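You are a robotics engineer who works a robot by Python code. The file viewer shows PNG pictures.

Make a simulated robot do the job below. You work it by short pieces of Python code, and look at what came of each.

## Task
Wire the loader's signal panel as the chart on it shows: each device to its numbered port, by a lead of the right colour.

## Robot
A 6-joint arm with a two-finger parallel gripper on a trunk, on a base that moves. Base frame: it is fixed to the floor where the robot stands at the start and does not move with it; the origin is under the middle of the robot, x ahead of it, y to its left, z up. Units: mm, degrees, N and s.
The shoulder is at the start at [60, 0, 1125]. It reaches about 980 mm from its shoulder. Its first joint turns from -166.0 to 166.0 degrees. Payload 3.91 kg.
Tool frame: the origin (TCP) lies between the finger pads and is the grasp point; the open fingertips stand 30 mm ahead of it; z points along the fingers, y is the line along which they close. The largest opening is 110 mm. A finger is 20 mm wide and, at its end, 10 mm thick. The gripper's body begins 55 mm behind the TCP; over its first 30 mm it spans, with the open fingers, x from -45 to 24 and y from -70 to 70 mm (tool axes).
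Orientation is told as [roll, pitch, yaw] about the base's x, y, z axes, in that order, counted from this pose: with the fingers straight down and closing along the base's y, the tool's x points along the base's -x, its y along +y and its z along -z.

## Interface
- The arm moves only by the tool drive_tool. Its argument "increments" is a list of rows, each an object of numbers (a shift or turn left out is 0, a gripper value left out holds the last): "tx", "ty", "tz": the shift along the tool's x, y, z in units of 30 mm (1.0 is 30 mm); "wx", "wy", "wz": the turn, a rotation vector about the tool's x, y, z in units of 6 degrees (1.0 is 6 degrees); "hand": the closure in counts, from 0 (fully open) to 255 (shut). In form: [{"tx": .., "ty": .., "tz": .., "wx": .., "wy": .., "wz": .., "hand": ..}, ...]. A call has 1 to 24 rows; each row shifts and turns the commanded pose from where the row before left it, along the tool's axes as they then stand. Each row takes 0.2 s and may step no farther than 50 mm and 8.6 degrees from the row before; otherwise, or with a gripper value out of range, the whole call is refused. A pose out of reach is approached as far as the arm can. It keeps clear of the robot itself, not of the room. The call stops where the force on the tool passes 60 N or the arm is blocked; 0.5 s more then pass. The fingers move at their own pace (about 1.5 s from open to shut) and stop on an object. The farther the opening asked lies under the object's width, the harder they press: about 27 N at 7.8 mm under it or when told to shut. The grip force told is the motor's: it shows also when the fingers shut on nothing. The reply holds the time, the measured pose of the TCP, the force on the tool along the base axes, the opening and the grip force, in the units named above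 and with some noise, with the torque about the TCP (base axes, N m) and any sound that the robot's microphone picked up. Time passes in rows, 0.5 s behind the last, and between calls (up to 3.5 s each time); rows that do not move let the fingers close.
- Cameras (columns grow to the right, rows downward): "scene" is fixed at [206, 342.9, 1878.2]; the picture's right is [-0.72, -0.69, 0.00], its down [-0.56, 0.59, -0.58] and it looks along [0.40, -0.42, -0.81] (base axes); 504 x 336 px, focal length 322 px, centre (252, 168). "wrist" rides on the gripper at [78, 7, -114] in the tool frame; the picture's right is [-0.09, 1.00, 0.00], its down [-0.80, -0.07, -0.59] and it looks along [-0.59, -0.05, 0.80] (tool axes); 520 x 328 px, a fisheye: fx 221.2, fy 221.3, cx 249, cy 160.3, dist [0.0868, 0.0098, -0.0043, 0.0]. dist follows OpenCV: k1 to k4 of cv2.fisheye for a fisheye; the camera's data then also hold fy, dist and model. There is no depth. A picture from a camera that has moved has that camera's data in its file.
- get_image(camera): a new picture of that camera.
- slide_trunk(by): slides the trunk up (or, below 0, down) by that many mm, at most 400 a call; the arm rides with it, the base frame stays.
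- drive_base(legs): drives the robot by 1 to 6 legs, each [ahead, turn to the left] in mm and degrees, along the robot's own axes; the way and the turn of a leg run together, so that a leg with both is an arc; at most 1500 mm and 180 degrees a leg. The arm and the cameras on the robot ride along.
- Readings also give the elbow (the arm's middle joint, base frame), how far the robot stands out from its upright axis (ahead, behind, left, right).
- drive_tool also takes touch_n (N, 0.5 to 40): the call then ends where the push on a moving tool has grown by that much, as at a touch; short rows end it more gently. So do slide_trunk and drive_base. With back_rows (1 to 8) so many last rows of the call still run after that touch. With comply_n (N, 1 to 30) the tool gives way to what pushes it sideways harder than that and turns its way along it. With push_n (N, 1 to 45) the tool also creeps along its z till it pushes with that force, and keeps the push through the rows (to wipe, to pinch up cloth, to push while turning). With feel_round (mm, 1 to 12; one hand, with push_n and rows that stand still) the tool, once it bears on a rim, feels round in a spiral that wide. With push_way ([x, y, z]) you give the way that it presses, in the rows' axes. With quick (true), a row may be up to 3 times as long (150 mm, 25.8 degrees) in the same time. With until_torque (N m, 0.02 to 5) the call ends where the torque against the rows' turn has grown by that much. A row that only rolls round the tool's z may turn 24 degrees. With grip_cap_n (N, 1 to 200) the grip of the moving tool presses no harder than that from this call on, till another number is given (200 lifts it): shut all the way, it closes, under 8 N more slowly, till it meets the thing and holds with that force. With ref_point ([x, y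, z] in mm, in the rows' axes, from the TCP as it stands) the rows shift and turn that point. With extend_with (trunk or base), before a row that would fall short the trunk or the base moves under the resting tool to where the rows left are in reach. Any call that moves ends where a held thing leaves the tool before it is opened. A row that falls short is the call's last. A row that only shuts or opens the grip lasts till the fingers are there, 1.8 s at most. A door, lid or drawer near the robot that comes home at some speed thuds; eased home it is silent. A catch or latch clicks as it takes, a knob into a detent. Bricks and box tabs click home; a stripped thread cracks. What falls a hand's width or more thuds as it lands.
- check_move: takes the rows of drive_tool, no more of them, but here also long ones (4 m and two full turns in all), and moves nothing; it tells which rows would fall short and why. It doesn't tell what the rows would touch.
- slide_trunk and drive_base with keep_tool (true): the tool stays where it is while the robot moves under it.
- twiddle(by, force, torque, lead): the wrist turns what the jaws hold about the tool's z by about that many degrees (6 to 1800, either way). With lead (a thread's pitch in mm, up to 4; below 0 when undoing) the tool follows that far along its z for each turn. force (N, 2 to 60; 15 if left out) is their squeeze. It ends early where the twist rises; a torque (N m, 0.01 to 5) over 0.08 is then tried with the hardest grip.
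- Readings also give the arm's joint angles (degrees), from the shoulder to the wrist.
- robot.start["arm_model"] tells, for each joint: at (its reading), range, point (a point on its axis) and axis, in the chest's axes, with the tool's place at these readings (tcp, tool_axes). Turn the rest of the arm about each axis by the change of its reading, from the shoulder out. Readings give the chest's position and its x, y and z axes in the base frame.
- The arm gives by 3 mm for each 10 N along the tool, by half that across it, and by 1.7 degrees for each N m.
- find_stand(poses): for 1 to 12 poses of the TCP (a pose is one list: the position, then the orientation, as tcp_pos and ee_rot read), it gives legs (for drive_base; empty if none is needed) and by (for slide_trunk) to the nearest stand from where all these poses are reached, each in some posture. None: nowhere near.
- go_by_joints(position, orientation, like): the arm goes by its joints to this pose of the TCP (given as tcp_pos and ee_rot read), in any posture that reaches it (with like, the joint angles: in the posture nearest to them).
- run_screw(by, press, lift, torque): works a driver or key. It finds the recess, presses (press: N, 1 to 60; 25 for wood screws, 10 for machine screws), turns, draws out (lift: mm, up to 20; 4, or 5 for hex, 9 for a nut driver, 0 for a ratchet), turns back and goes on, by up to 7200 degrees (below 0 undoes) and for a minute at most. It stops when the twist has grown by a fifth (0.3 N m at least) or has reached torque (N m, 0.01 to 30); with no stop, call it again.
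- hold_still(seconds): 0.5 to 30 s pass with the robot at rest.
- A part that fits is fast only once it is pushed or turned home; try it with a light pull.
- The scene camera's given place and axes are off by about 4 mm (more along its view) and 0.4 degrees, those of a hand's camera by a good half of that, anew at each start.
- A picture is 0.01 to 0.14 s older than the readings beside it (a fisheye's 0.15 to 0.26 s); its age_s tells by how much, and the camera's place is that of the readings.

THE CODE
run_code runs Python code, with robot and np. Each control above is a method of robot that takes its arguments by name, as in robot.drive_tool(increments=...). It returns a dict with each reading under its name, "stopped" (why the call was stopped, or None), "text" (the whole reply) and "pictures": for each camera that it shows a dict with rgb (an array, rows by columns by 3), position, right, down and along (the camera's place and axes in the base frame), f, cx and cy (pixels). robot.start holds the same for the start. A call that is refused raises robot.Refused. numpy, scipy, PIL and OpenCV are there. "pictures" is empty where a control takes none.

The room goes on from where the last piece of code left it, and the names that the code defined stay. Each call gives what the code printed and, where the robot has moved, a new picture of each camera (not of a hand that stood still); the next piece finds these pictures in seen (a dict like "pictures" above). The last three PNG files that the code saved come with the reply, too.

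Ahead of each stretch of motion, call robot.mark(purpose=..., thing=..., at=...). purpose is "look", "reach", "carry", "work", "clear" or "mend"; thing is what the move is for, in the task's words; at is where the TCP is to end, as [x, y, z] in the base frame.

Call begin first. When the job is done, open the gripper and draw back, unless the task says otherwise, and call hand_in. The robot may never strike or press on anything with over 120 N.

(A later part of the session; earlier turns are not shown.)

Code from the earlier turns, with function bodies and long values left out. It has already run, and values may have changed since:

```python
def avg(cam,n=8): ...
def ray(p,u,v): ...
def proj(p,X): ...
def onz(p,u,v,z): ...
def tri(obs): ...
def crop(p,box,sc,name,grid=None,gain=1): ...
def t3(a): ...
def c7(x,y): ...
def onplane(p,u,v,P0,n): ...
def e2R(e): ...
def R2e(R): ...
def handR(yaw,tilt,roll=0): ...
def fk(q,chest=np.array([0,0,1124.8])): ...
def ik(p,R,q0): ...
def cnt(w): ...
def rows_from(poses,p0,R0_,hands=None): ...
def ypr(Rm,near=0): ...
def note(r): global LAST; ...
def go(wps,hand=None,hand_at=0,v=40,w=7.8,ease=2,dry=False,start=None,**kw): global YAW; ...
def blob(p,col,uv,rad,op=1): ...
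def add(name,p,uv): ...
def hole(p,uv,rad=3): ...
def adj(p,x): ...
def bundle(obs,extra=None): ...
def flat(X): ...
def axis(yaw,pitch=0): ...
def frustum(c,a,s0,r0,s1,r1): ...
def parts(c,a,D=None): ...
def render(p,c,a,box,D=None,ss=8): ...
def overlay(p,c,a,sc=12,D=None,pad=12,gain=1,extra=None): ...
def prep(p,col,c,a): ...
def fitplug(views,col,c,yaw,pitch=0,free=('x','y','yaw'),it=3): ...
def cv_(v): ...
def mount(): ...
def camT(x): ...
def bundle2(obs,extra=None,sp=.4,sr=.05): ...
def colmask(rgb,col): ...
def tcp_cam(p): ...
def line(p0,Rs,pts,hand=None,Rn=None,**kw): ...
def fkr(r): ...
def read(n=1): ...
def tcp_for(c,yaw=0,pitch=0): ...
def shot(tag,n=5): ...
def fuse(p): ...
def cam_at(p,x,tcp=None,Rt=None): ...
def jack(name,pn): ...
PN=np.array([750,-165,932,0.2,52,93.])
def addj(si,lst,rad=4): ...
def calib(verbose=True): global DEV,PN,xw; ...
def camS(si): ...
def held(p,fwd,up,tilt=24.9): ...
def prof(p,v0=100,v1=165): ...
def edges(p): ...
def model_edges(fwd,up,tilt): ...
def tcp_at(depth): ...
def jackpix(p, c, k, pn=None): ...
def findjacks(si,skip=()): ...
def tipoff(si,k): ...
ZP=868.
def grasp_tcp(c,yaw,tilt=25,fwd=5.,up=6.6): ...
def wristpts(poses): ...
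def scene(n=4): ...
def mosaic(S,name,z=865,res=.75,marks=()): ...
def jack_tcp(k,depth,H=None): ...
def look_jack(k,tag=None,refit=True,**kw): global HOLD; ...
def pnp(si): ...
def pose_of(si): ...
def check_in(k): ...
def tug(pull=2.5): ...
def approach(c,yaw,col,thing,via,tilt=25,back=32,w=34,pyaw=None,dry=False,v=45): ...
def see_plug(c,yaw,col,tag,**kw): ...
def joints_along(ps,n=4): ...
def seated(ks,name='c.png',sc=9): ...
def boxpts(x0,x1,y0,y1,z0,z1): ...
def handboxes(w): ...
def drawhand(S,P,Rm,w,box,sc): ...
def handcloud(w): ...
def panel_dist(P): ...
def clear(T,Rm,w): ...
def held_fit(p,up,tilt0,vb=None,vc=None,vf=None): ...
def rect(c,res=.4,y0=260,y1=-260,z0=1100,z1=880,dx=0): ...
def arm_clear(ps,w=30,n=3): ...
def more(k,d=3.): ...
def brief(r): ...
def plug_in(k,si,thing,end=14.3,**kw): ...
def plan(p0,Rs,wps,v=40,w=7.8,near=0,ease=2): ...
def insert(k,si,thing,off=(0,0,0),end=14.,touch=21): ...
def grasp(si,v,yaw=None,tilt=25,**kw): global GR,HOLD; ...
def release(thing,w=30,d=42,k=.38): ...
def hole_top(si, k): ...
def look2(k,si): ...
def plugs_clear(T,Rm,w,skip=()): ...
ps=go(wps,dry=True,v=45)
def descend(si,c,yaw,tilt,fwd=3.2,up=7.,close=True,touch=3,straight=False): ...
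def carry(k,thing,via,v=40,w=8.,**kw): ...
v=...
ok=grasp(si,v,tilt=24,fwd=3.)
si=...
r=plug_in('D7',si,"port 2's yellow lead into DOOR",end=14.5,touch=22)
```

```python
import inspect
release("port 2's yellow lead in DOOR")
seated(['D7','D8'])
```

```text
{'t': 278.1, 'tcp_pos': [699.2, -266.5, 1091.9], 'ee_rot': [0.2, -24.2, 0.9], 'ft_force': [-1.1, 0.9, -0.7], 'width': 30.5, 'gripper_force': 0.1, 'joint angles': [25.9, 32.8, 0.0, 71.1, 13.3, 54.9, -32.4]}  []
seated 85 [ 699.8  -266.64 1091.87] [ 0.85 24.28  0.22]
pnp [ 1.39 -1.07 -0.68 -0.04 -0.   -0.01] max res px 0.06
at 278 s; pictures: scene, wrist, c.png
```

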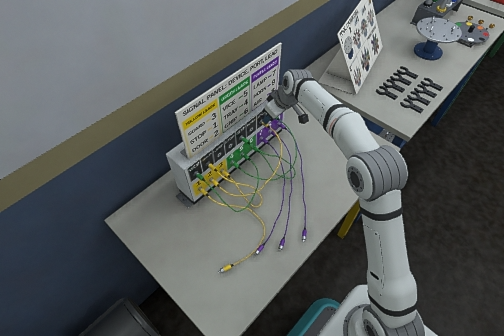

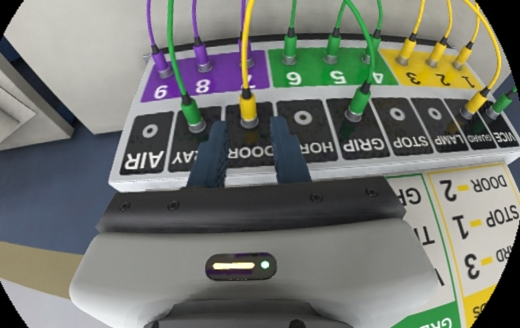

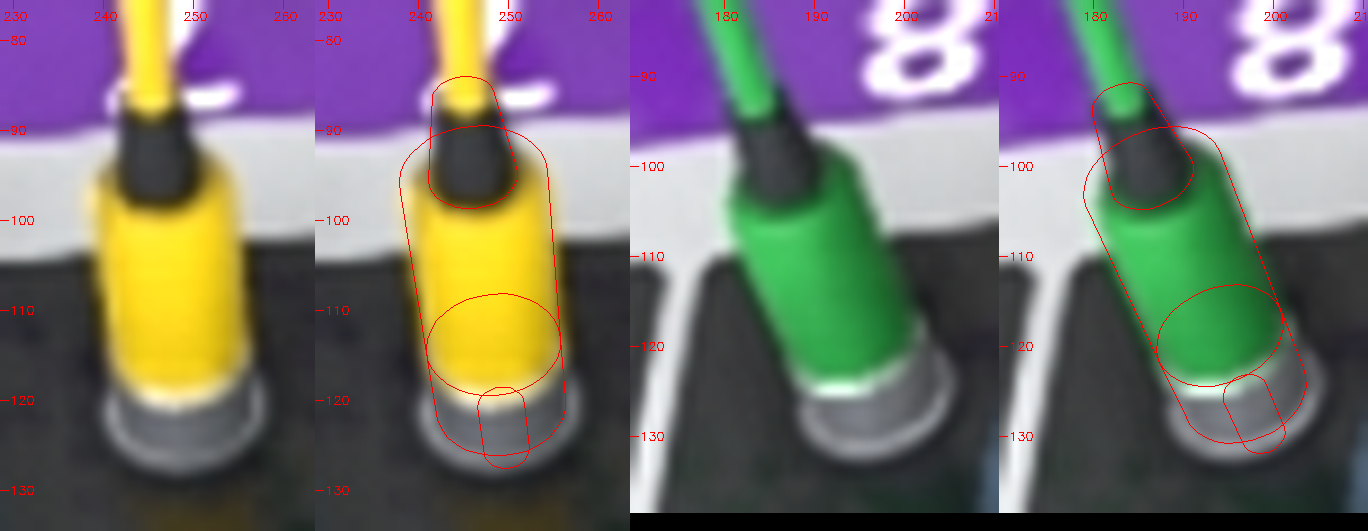

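```python
via=[([630,-200,1100],(10,25)),([540,20,1040],(45,25))]
ps=approach([495,159,ZP],73,col('y'),"port 1's yellow lead, free end",via,w=30,dry=True)
joints_along(ps,3)
print(min(clear(p,Rm,30)[0] for p,Rm in ps), min(plugs_clear(p,Rm,30) for p,Rm in ps))
```

```text
Traceback (most recent call last):
  File "code90", line 2, in <module>
    ps=approach([495,159,ZP],73,col('y'),"port 1's yellow lead, free end",via,w=30,dry=True)
                                ^^^
NameError: name 'col' is not defined
at 278 s; pictures: none, as the robot has not moved
```

```python
via=[([630,-200,1100],(10,25)),([540,20,1040],(45,25))]
ps=approach([495,159,ZP],73,'y',"port 1's yellow lead, free end",via,w=30,dry=True)
joints_along(ps,3)
print(min(clear(p,Rm,30)[0] for p,Rm in ps), min(plugs_clear(p,Rm,30) for p,Rm in ps))
```

```text
16 rows every row is in reach
0 [ 688.51 -258.01 1094.09] [ 25.68  30.64   0.    74.35  13.9   54.   -33.82] 0.0
3 [ 613.44 -171.73 1098.29] [ 22.33  16.57   0.    95.42  19.38  49.1  -46.72] 0.0
6 [ 566.82  -53.79 1069.93] [ 12.95   9.5    0.   109.71  24.82  45.3  -60.11] 0.0
9 [ 524.47   56.45 1016.35] [  1.72   8.99   0.   119.75  31.84  40.58 -76.84] 0.0
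12 [492.25 130.2  933.51] [ -6.84  16.44   0.   125.64  42.77  33.98 -99.08] 0.0
15 [488.65 138.22 922.01] [  -7.82   17.82    0.    126.03   44.42   33.23 -102.29] 0.0
36.6 (np.float64(29.6), 'D7')
at 278 s; pictures: scene, wrist
```

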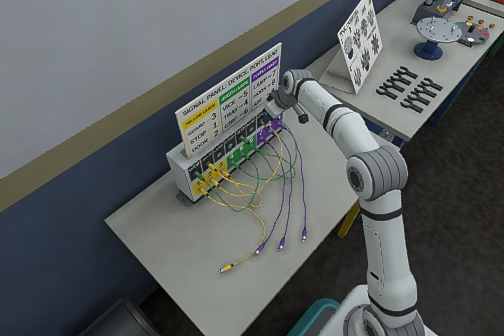

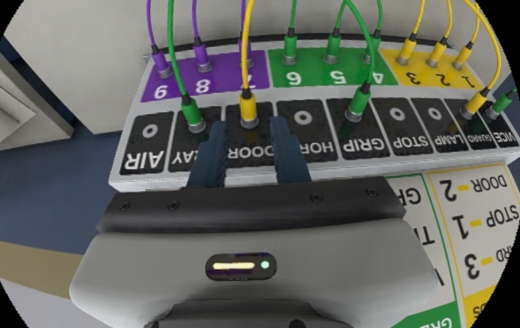

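```python
si,v=approach([495,159,ZP],73,'y',"port 1's yellow lead, free end",via,w=30)
```

```text
16 rows every row is in reach
{'t': 281.5, 'tcp_pos': [488.9, 139.2, 920.3], 'ee_rot': [-0.3, -25.0, 72.7], 'ft_force': [0.9, -0.6, -0.6], 'width': 30.5, 'gripper_force': 0.1, 'joint angles': [-7.8, 17.9, 0.0, 126.3, 45.3, 32.6, -102.9]}  []
port 1's yellow lead, free end 86 [489.68 138.95 920.54] [72.71 25.15 -0.33]
{'x': 493.84, 'y': 156.14, 'z': 868.0, 'yaw': 71.31, 'pitch': 0.0, 'L': 24.0, 'r': 7.0, 'rms': 0.2}
at 282 s; pictures: scene, wrist, a.png, b.png
```

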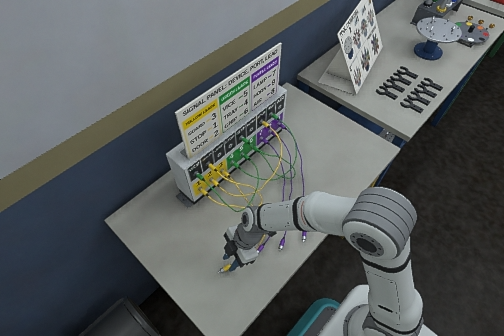

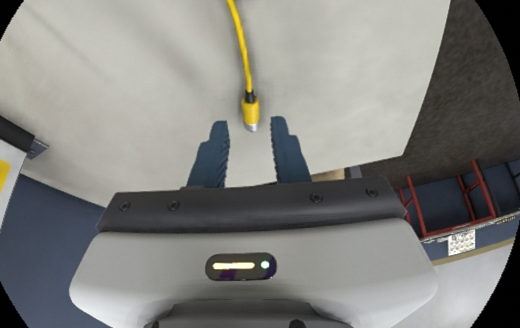

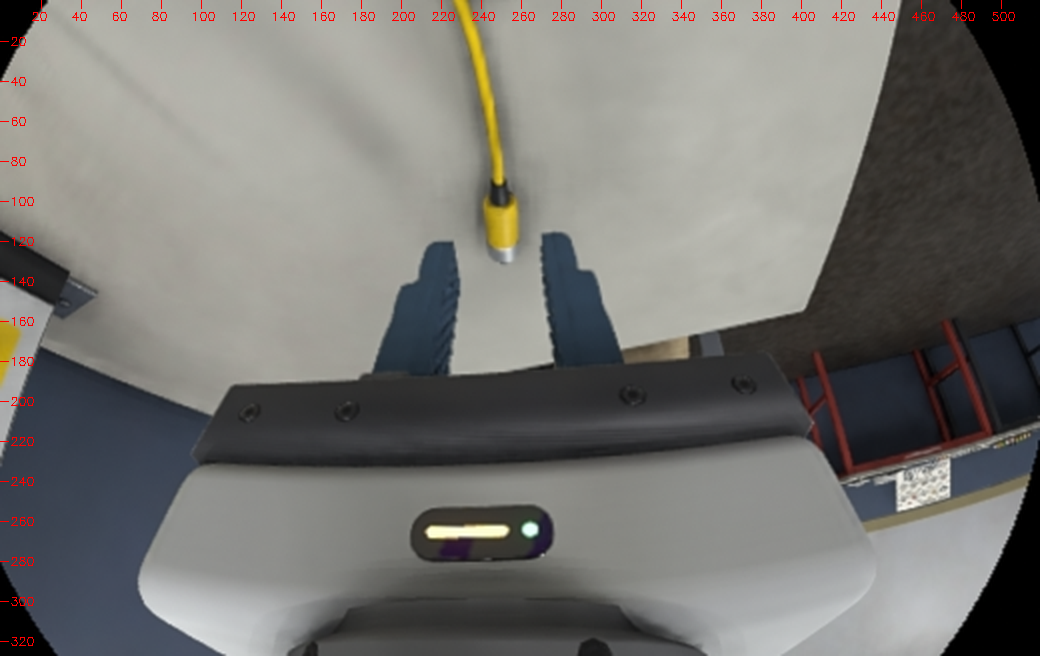

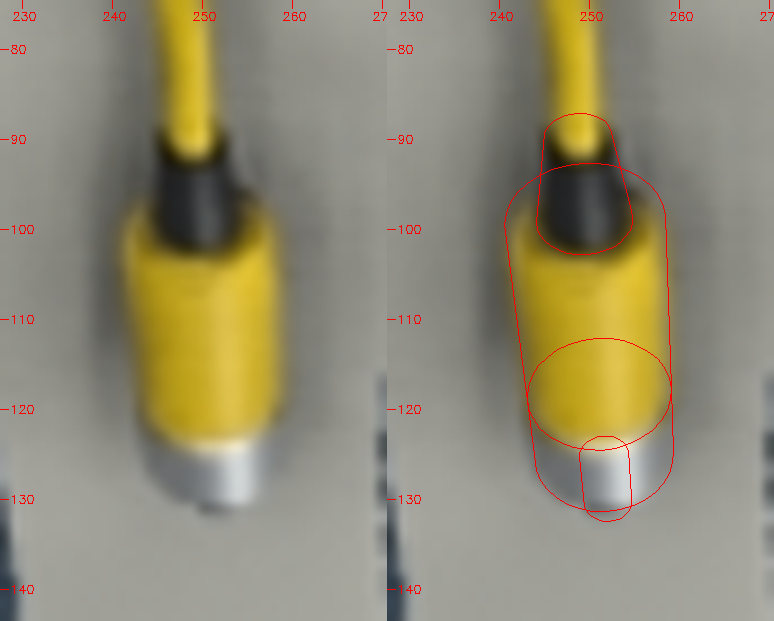

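```python
ok=grasp(si,v,tilt=25,fwd=3.); print(ok)
```

```text
{'t': 284.4, 'tcp_pos': [491.4, 148.8, 892.7], 'ee_rot': [0.2, -25.0, 71.5], 'ft_force': [0.0, 0.9, 0.9], 'width': 30.5, 'gripper_force': 0.0, 'joint angles': [-9.3, 21.8, 0.0, 126.5, 50.3, 29.2, -106.4]} stopped in row 11: the force on the tool changed by as much  []
target [491.85 150.26 892.61] at [491.98 149.12 891.89] lowest corner 860.35
{'t': 285.4, 'tcp_pos': [490.5, 149.4, 891.5], 'ee_rot': [0.2, -25.0, 71.5], 'ft_force': [0.5, -0.3, 0.9], 'width': 12.8, 'gripper_force': 27.0, 'joint angles': [-9.4, 21.8, 0.0, 126.6, 50.4, 29.1, -106.4]}  []
closed 87 [491.42 149.79 891.47] [71.53 24.99  0.2 ]
[(108.25, 17), (110.0, 74), (122.75, 102), (124.75, 51), (145.25, 63), (146.75, 32), (152.5, 25)]
True
at 285 s; pictures: scene, wrist, c.png
```

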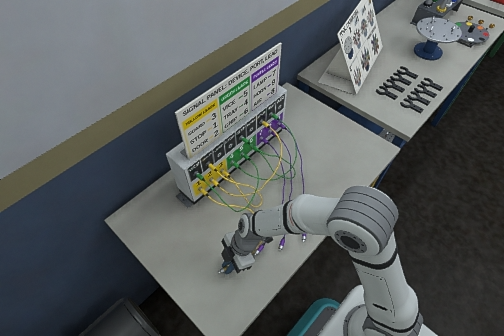

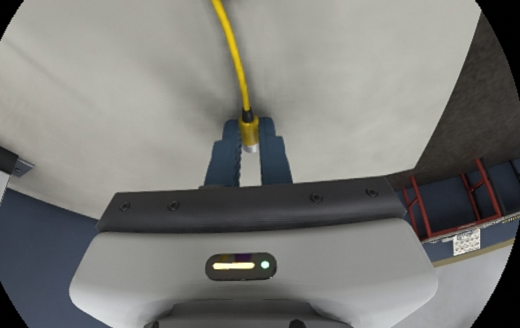

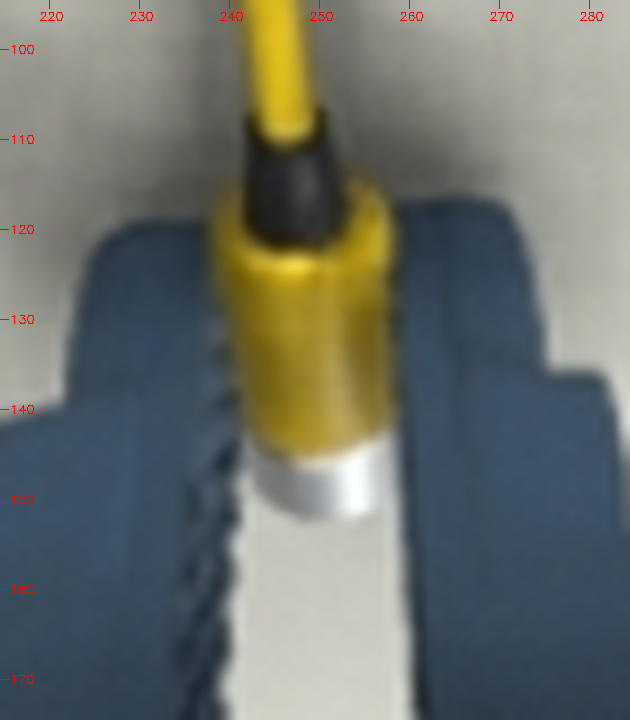

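```python
print(jack('D4',PN))
via=[([497,130,955],(64,25)),([555,15,1055],(32,25)),([610,-88,1078],(7,25)),([658,-110,1066],(0.3,25))]
si=carry('D4',"port 1's yellow lead to STOP",via,v=40)
mosaic(scene(),'c.png')
```

```text
[ 745.68 -111.7  1026.1 ]
16 rows every row is in reach
min clearance 39.2 (np.float64(27.0), 'D5')
{'t': 288.8, 'tcp_pos': [686.7, -110.1, 1051.6], 'ee_rot': [-0.4, -24.9, 1.0], 'ft_force': [0.0, 0.7, -0.3], 'width': 12.7, 'gripper_force': 27.0, 'joint angles': [11.6, 24.6, 0.0, 90.7, 7.5, 40.4, -17.0]}  []
D4 pre 88 [ 687.25 -110.48 1052.99] [ 0.9  24.95 -0.4 ]
pnp [-0.03 -0.82  0.14  0.02 -0.   -0.03] max res px 0.04
pnp [-0.03 -0.82  0.14  0.02 -0.   -0.03] max res px 0.04
jacks ['D3', 'D4', 'D6', 'D9']
[(110.5, 82), (123.0, 109), (124.75, 69), (130.5, 13), (145.25, 70), (146.75, 75), (152.5, 64), (157.25, 86), (163.25, 78)]
edges 123.0 146.75 152.5 model [123.13 145.92 152.72] fwd,tilt [ 5.16 24.43]
tip off [-20.12   0.72   1.99]
hole [251.99 159.94   3.48] predicted [252.13 159.9 ] rms 0.04954538986467857
pnp [-0.04 -0.75  0.13  0.01 -0.   -0.04] max res px 0.08
tip off [-20.13   0.78   1.97]
at 289 s; pictures: scene, wrist, a.png, b.png, c.png
```

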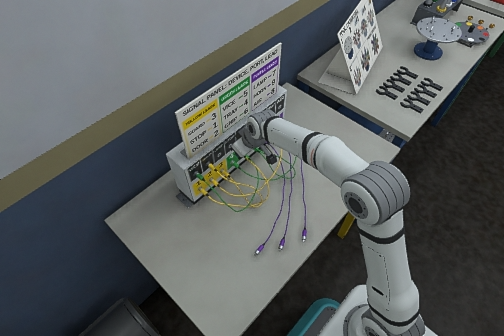

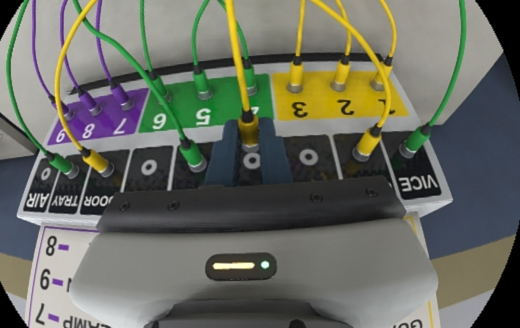

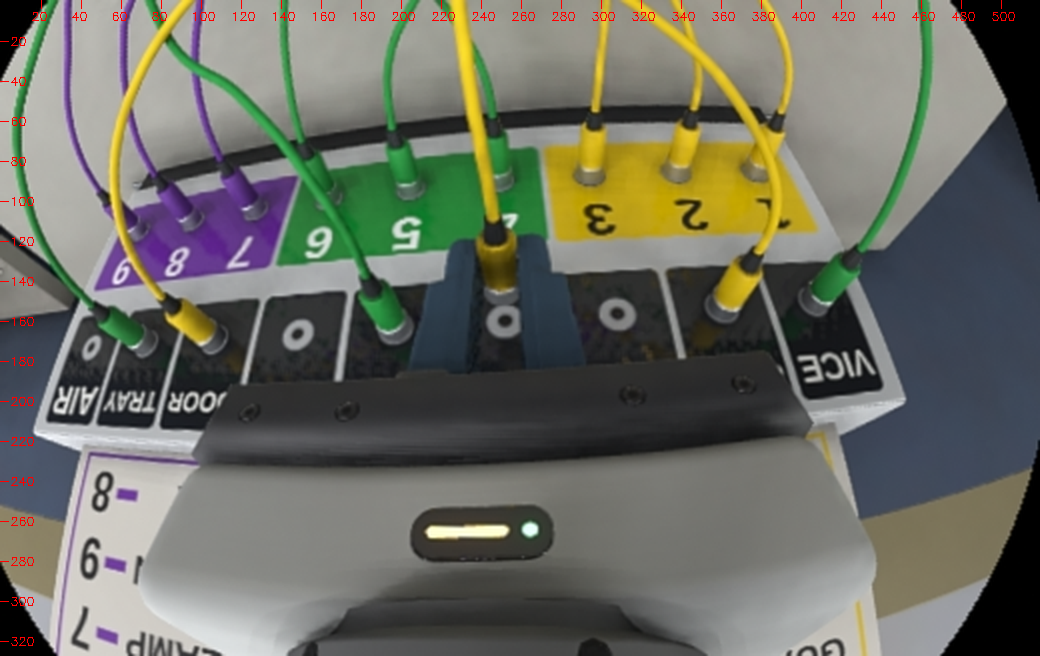

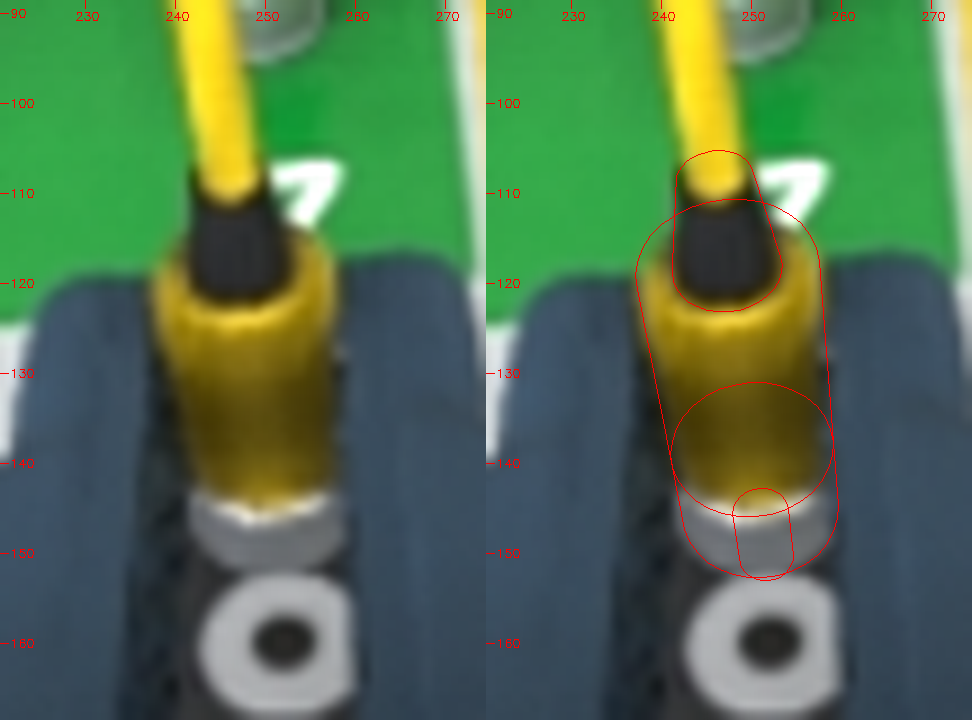

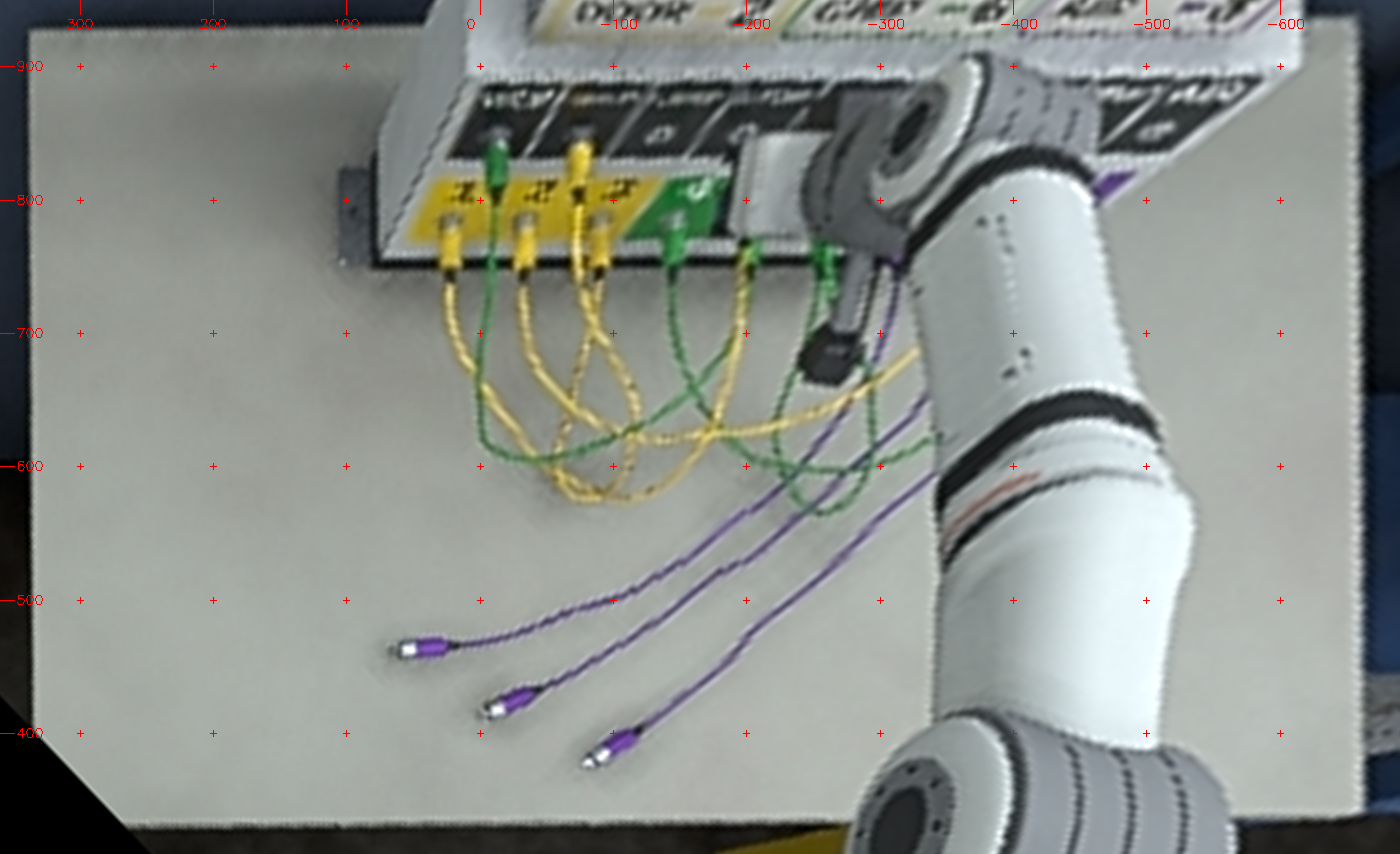

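```python
print(plug_in('D4',si,"port 1's yellow lead into STOP",end=14.8,touch=22))
```

```text
{'t': 292.8, 'tcp_pos': [715.0, -111.8, 1051.6], 'ee_rot': [0.3, -23.7, 0.4], 'ft_force': [-14.0, -1.8, 2.5], 'width': 12.7, 'gripper_force': 26.6, 'joint angles': [11.1, 29.4, 0.0, 83.0, 6.9, 44.6, -15.6]}  ['heard: snap']
D4 in 89 [ 715.25 -111.7  1052.05] [ 0.41 23.76  0.28]
pnp [ 0.56 -0.28  0.3  -0.03 -0.    0.05] max res px 0.05
tip off [7.94 0.21 0.42] [(108.25, 17), (110.25, 77), (123.0, 104), (124.75, 70), (130.5, 16), (145.25, 66), (146.75, 57), (152.25, 12), (154.0, 50)]
snap True push 14.0
(True, np.float64(14.021404310432144))
at 293 s; pictures: scene, wrist, c.png, a.png
```

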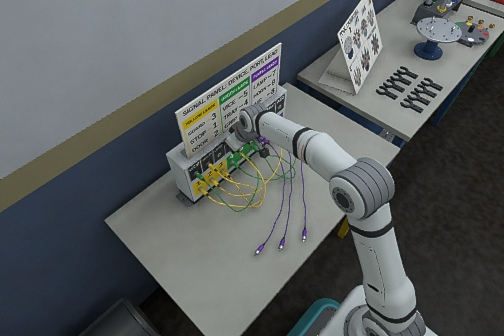

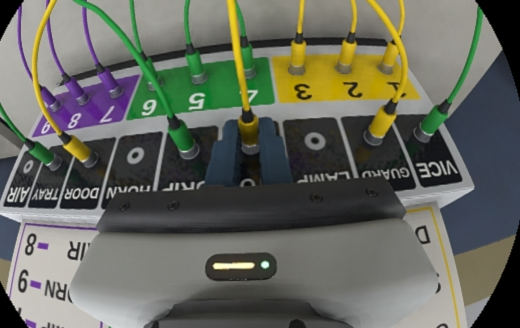

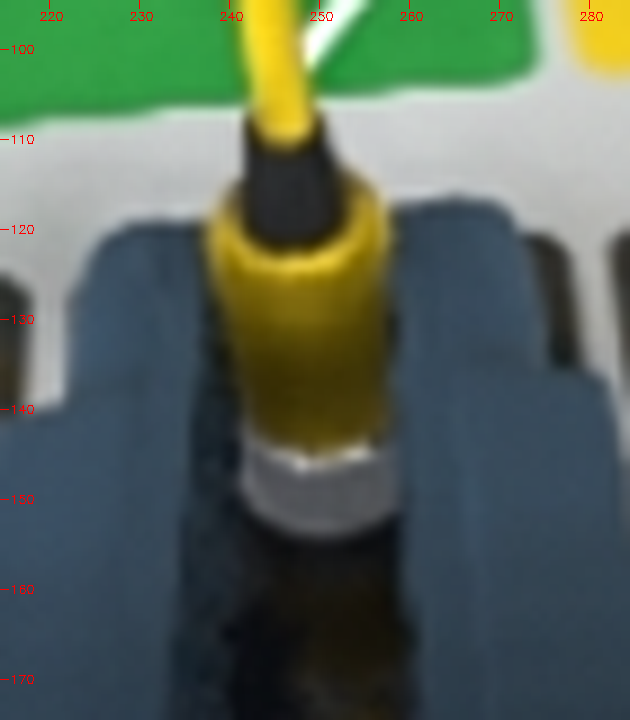

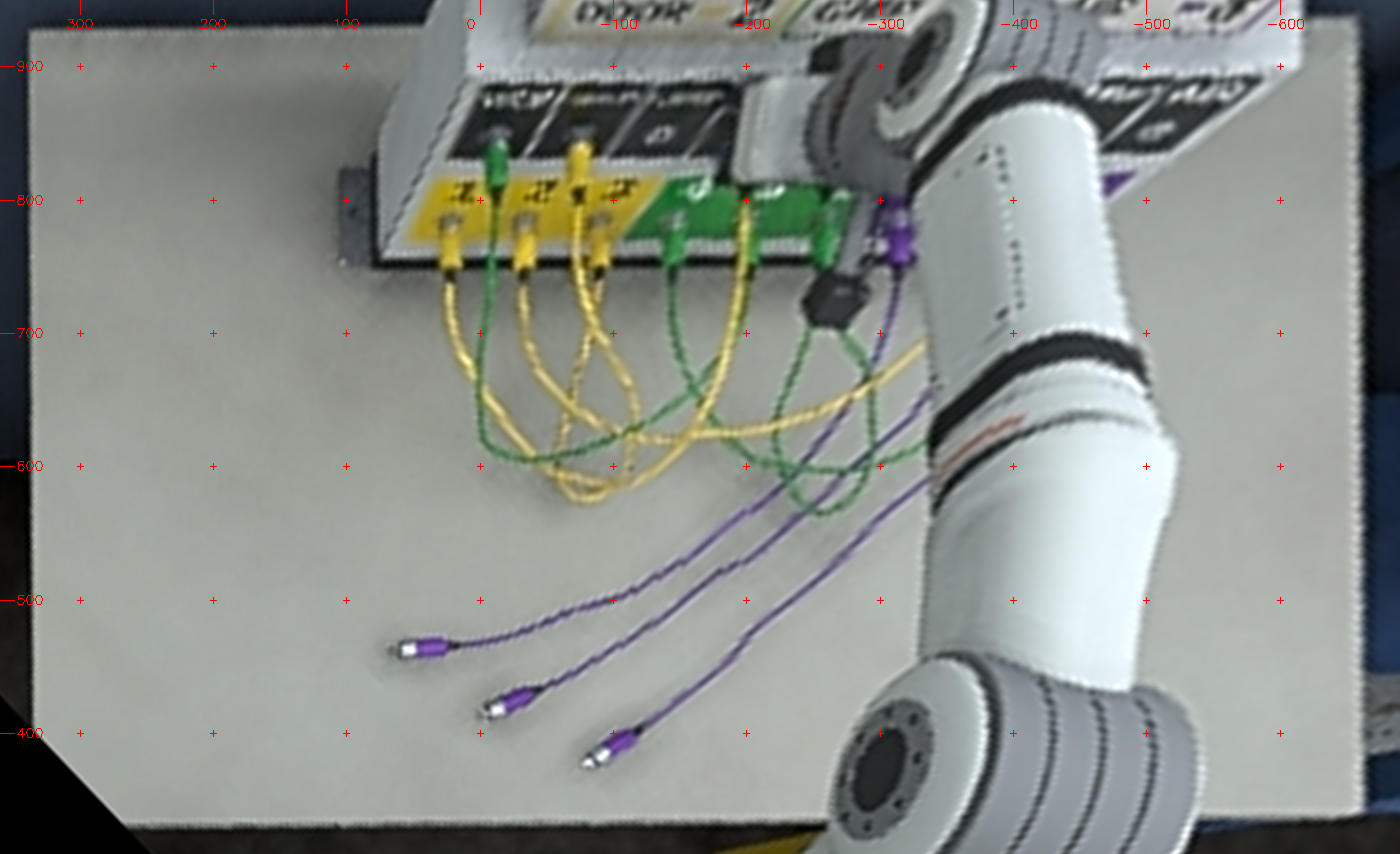

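```python
release("port 1's yellow lead in STOP")
seated(['D4','D5'])
via=[([630,-90,1098],(12,25)),([520,-20,1045],(55,25))]
ps=approach([459,36,ZP],93,'p',"port 7's purple lead, free end",via,w=30,dry=True)
joints_along(ps,3)
print(min(clear(p,Rm,30)[0] for p,Rm in ps), min(plugs_clear(p,Rm,30) for p,Rm in ps))
```

```text
{'t': 295.0, 'tcp_pos': [699.0, -112.6, 1089.1], 'ee_rot': [0.2, -24.1, 0.5], 'ft_force': [0.7, 0.7, -0.1], 'width': 30.4, 'gripper_force': 0.0, 'joint angles': [11.6, 25.2, 0.0, 83.7, 7.0, 47.7, -15.8]}  []
seated 90 [ 698.31 -112.63 1089.49] [ 0.48 24.11  0.24]
pnp [ 0.88 -0.56 -0.25 -0.02 -0.01 -0.01] max res px 0.07
16 rows every row is in reach
0 [ 684.63 -108.49 1091.95] [ 11.79  23.     0.    86.79   8.2   46.89 -18.63] 0.0
3 [ 595.59  -71.79 1093.53] [ 12.9   11.28   0.   103.47  19.62  46.03 -46.17] 0.0
6 [ 538.41  -32.25 1061.49] [ 12.71   7.86   0.   113.25  28.55  48.85 -75.48] 0.0
9 [ 493.85   -4.52 1009.77] [  11.98    9.57    0.    120.2    32.5    51.04 -102.24] 0.0
12 [463.17  12.74 932.91] [  10.37   16.93    0.    125.01   33.78   48.32 -125.79] 0.0
15 [460.14  14.3  922.01] [  10.12   18.24    0.    125.35   33.78   47.75 -128.63] 0.0
38.5 (np.float64(28.9), 'D4')
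at 295 s; pictures: scene, wrist, c.png
```

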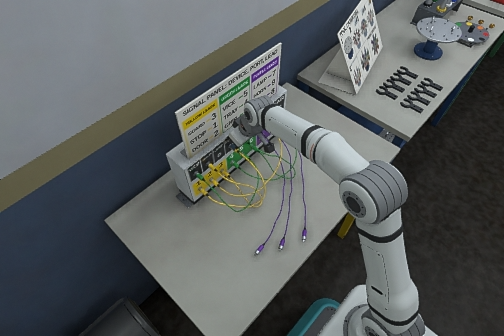

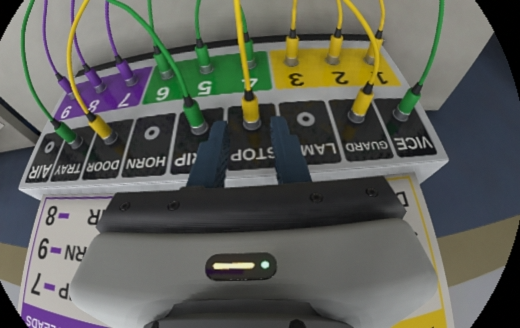

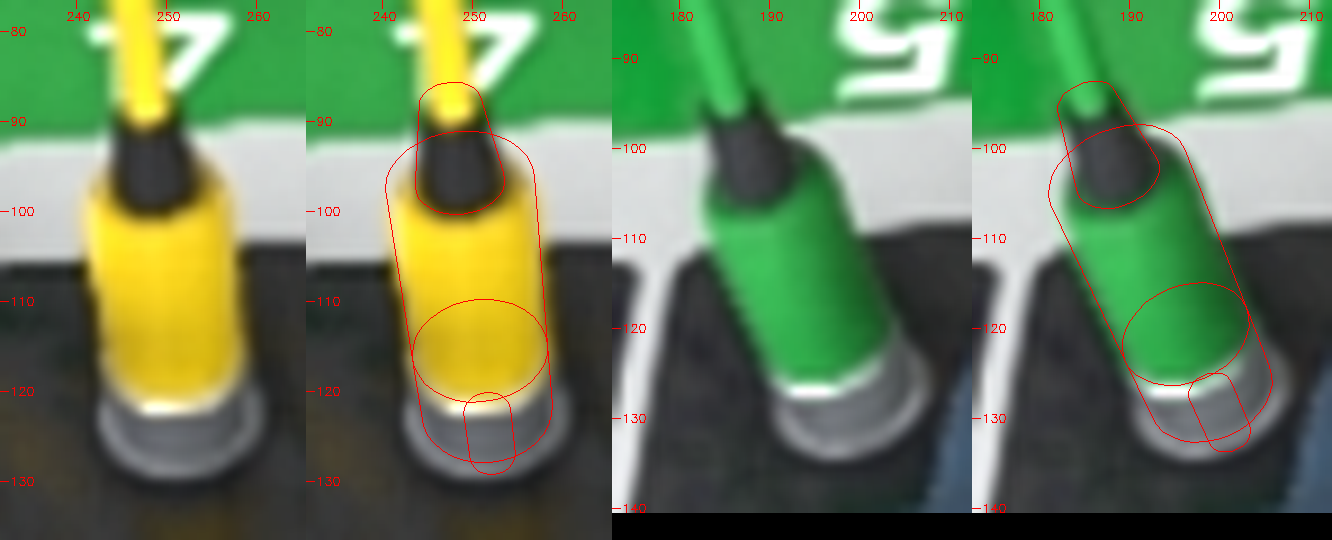

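```python
si,v=approach([459,36,ZP],93,'p',"port 7's purple lead, free end",via,w=30)
```

```text
16 rows every row is in reach
{'t': 298.7, 'tcp_pos': [460.9, 12.4, 920.4], 'ee_rot': [-0.2, -25.2, 93.4], 'ft_force': [0.4, 0.1, -0.4], 'width': 30.4, 'gripper_force': 0.0, 'joint angles': [10.3, 18.5, 0.0, 125.4, 34.1, 47.6, -129.4]}  []
port 7's purple lead, free end 91 [459.7   13.42 920.58] [93.34 25.22 -0.25]
{'x': 462.11, 'y': 36.0, 'z': 868.0, 'yaw': 94.26, 'pitch': 0.0, 'L': 24.0, 'r': 7.0, 'rms': 0.21}
at 299 s; pictures: scene, wrist, a.png, b.png
```

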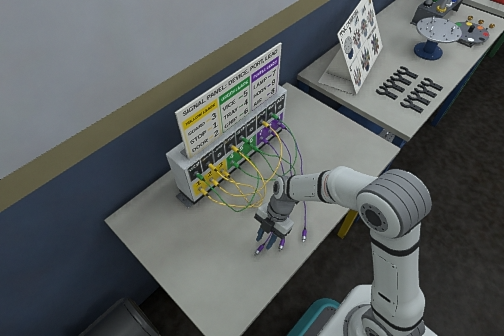

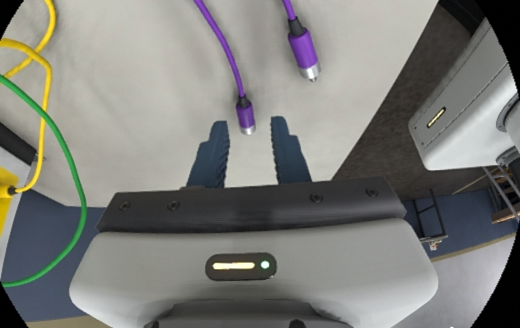

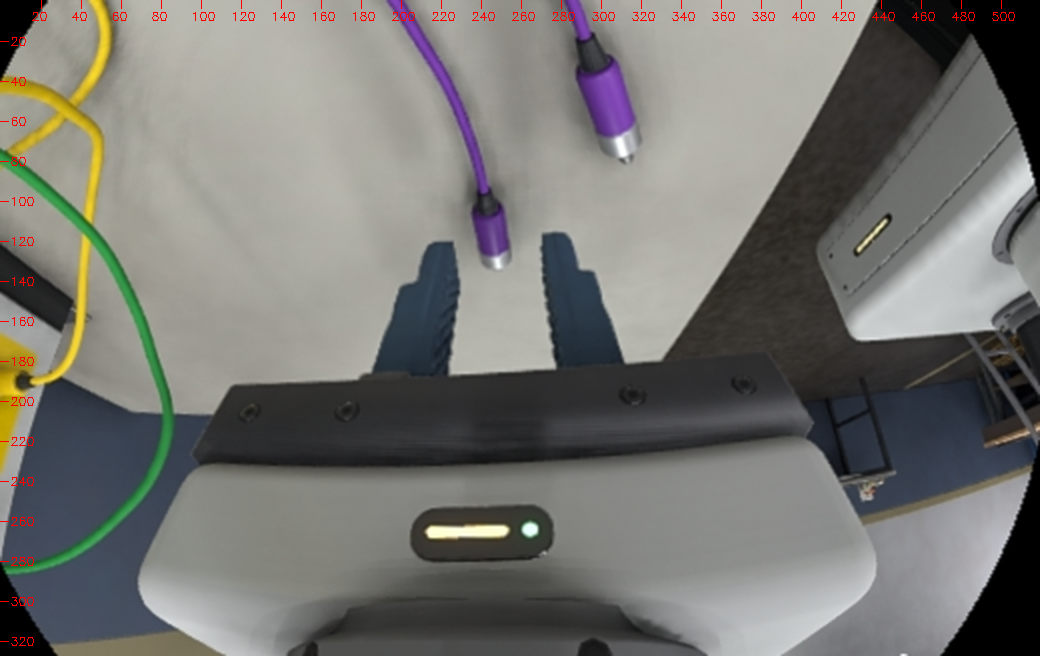

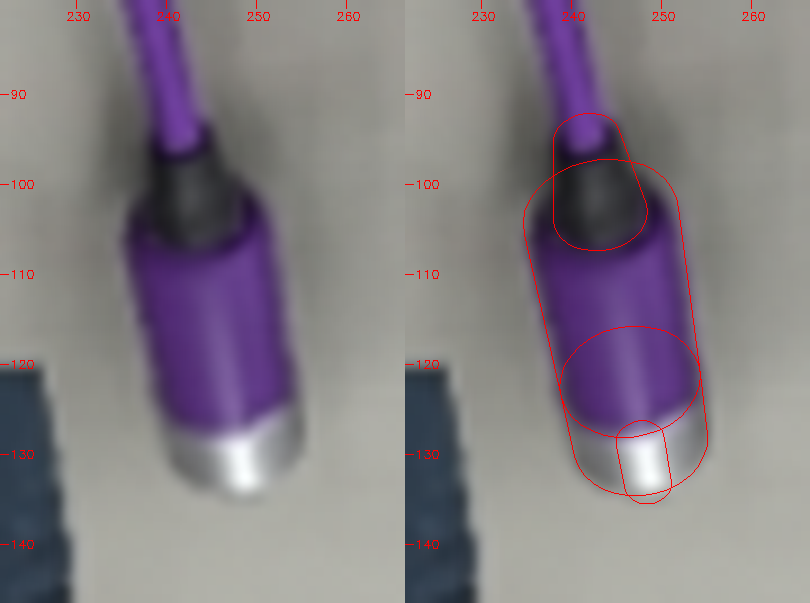

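```python
ok=grasp(si,v,tilt=25,fwd=3.); print(ok)
```

```text
{'t': 301.7, 'tcp_pos': [463.8, 31.3, 892.2], 'ee_rot': [0.1, -24.9, 94.1], 'ft_force': [0.4, 0.5, 1.5], 'width': 30.5, 'gripper_force': 0.4, 'joint angles': [7.6, 22.2, 0.0, 125.7, 36.5, 43.8, -131.0]} stopped in row 11: the force on the tool changed by as much  []
target [462.57  29.81 892.61] at [463.1   31.13 891.9 ] lowest corner 860.35
{'t': 302.7, 'tcp_pos': [464.2, 30.1, 891.5], 'ee_rot': [0.1, -24.9, 94.1], 'ft_force': [-0.2, -0.7, 1.3], 'width': 12.5, 'gripper_force': 27.1, 'joint angles': [7.7, 22.2, 0.0, 125.8, 36.5, 43.8, -131.1]}  []
closed 92 [462.96  30.66 891.31] [94.06 24.87  0.15]
[(109.25, 38), (122.5, 21), (124.25, 32), (144.75, 86), (152.0, 17)]
True
at 303 s; pictures: scene, wrist, c.png
```

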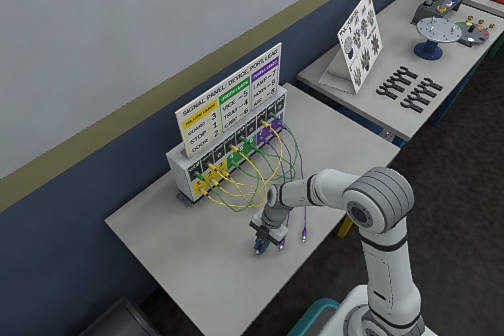

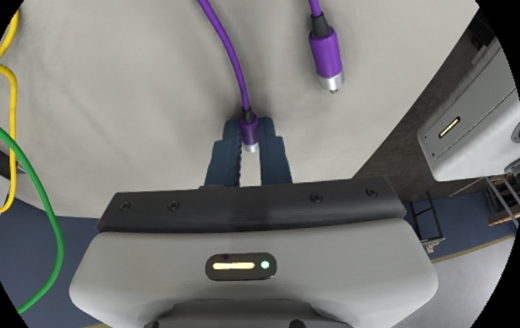

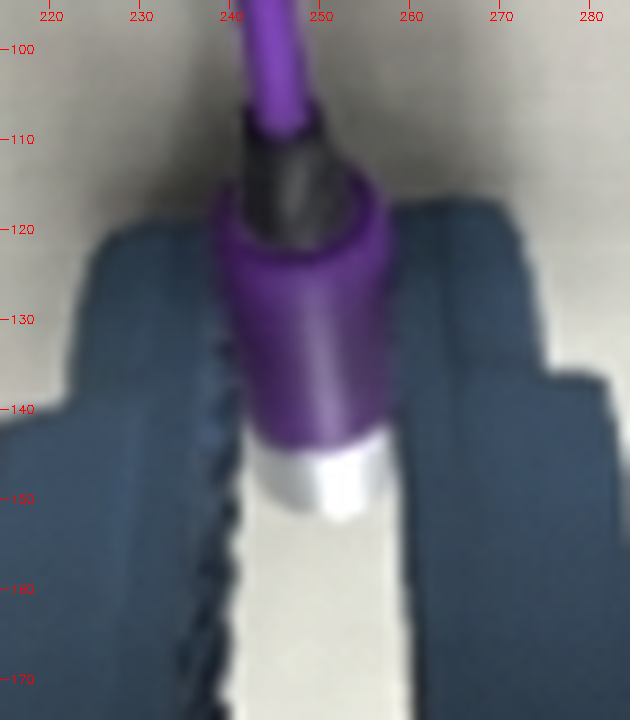

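```python
via=[([470,18,958],(84,25)),([535,-25,1058],(46,25)),([607,-55,1082],(11,25)),([658,-58,1066],(0.3,25))]
si=carry('D3',"port 7's purple lead to LAMP",via,v=40)
mosaic(scene(),'c.png')
```

```text
18 rows every row is in reach
min clearance 39.2 (np.float64(24.2), 'D2')
{'t': 306.6, 'tcp_pos': [682.7, -59.4, 1052.9], 'ee_rot': [-0.2, -24.9, 0.8], 'ft_force': [-0.1, 0.2, -0.2], 'width': 12.5, 'gripper_force': 26.8, 'joint angles': [6.3, 23.0, 0.0, 93.1, 4.4, 39.2, -9.8]}  []
D3 pre 93 [ 682.4   -58.96 1054.36] [ 0.78 24.97 -0.2 ]
pnp [ 0.86  0.67 -0.21  0.02 -0.    0.02] max res px 0.05
pnp [ 0.87  0.66 -0.21  0.04 -0.    0.02] max res px 0.05
jacks ['D3', 'D6', 'D9']
[(108.25, 46), (121.5, 52), (123.75, 37), (144.25, 152), (145.75, 104), (151.5, 78), (153.0, 89), (157.75, 99), (163.75, 82)]
edges 121.5 144.25 151.5 model [121.47 144.53 151.4 ] fwd,tilt [ 3.27 24.73]
tip off [-25.32   1.61   2.87]
hole [251.2  160.73   3.43] predicted [251.3  160.68] rms 0.044621621295200545
pnp [ 0.74  0.77 -0.18  0.03 -0.    0.02] max res px 0.05
tip off [-25.44   1.72   2.9 ]
at 307 s; pictures: scene, wrist, a.png, b.png, c.png
```

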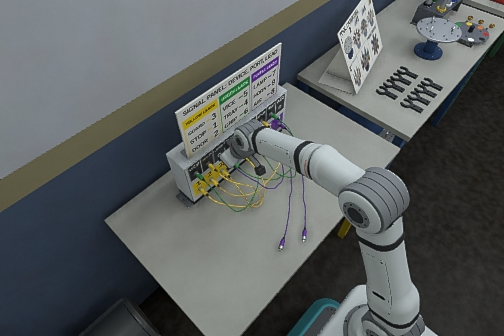

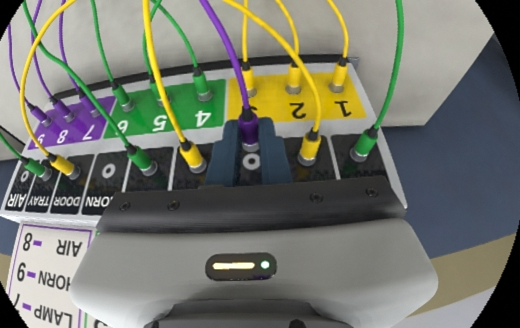

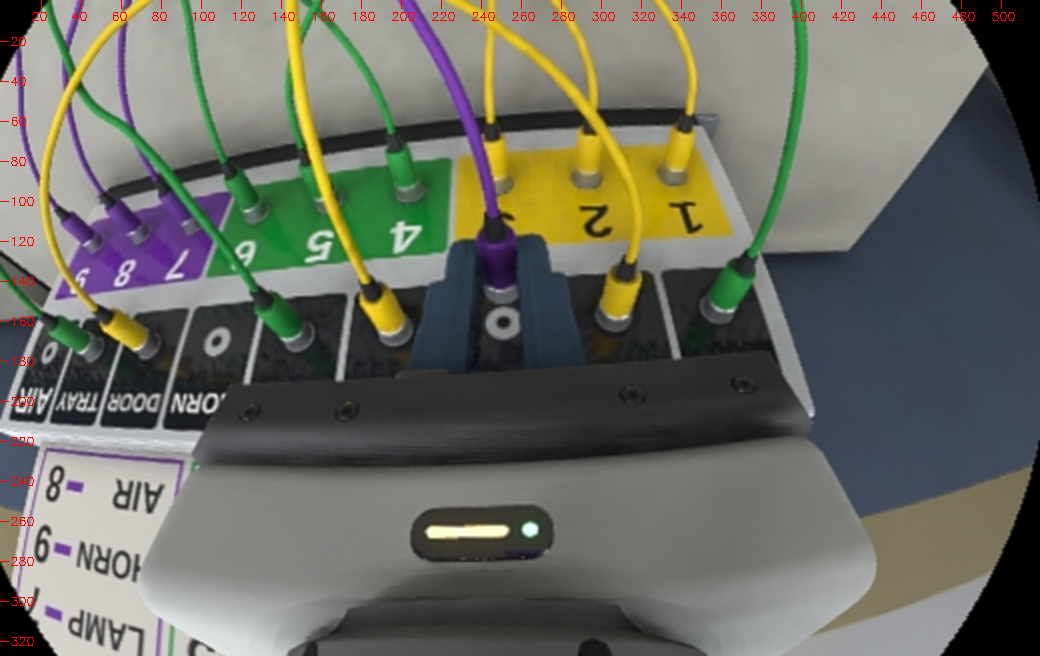

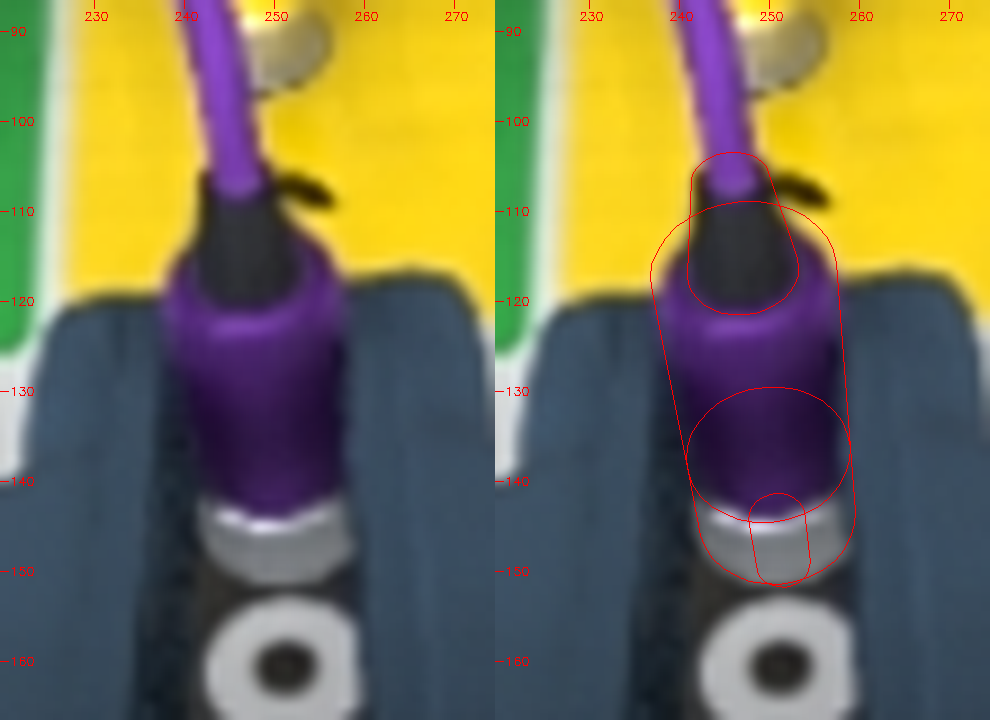

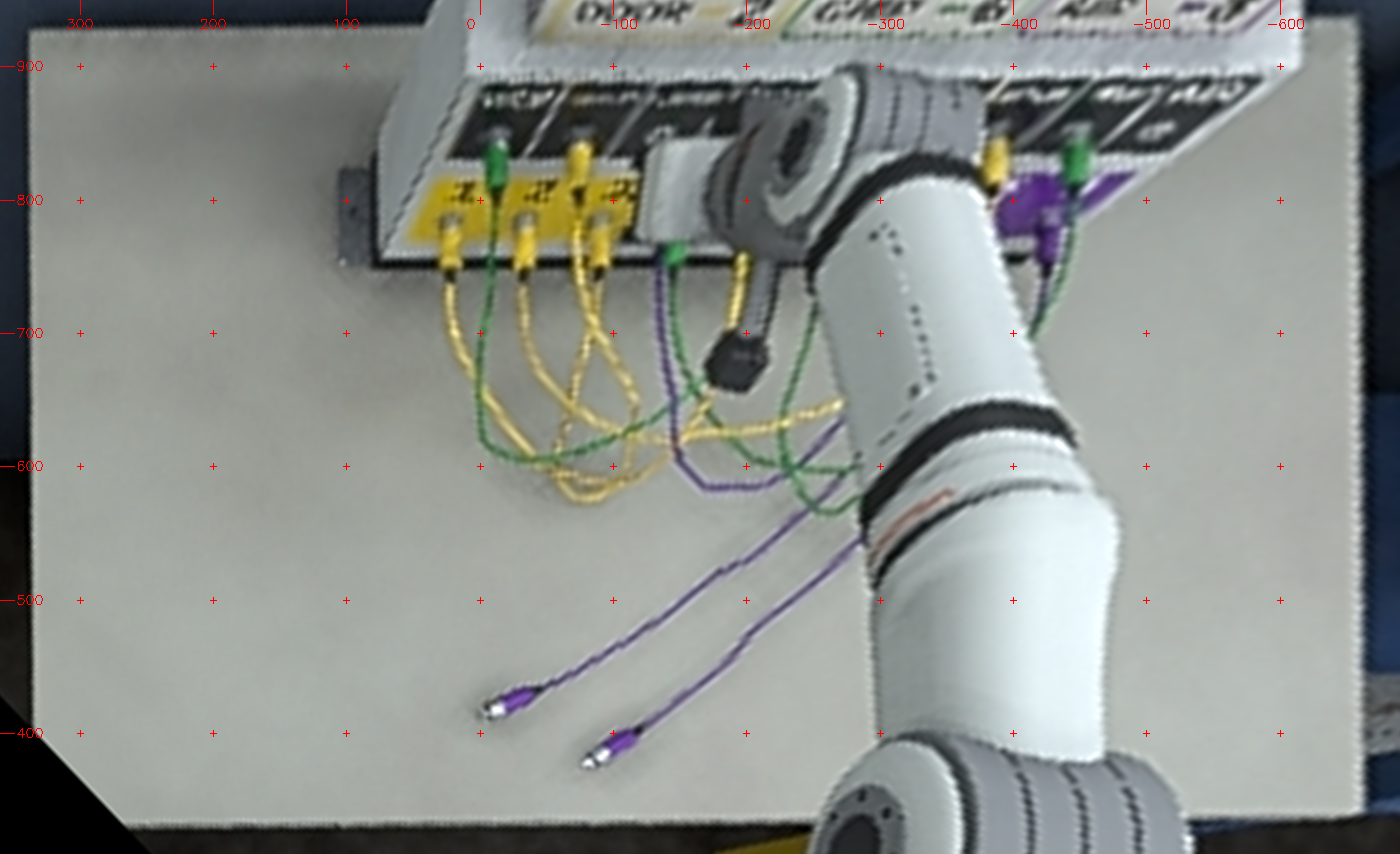

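```python
print(plug_in('D3',si,"port 7's purple lead into LAMP",end=14.8,touch=22))
```

```text
{'t': 311.2, 'tcp_pos': [715.8, -59.3, 1052.8], 'ee_rot': [0.0, -24.2, 0.7], 'ft_force': [-8.6, 0.4, 1.7], 'width': 12.5, 'gripper_force': 27.7, 'joint angles': [6.1, 28.1, 0.0, 85.3, 4.1, 42.8, -9.2]} stopped in row 16: the force on the tool changed by as much  ['heard: snap']
D3 in 94 [ 715.79  -59.58 1051.64] [ 0.71 24.15  0.  ]
tip off [ 6.84  0.39 -0.16] [(108.5, 46), (121.5, 47), (124.25, 27), (144.25, 153), (145.75, 109), (152.75, 58)]
snap True push 8.6
(True, np.float64(8.594328691156475))
at 311 s; pictures: scene, wrist, c.png, a.png
```

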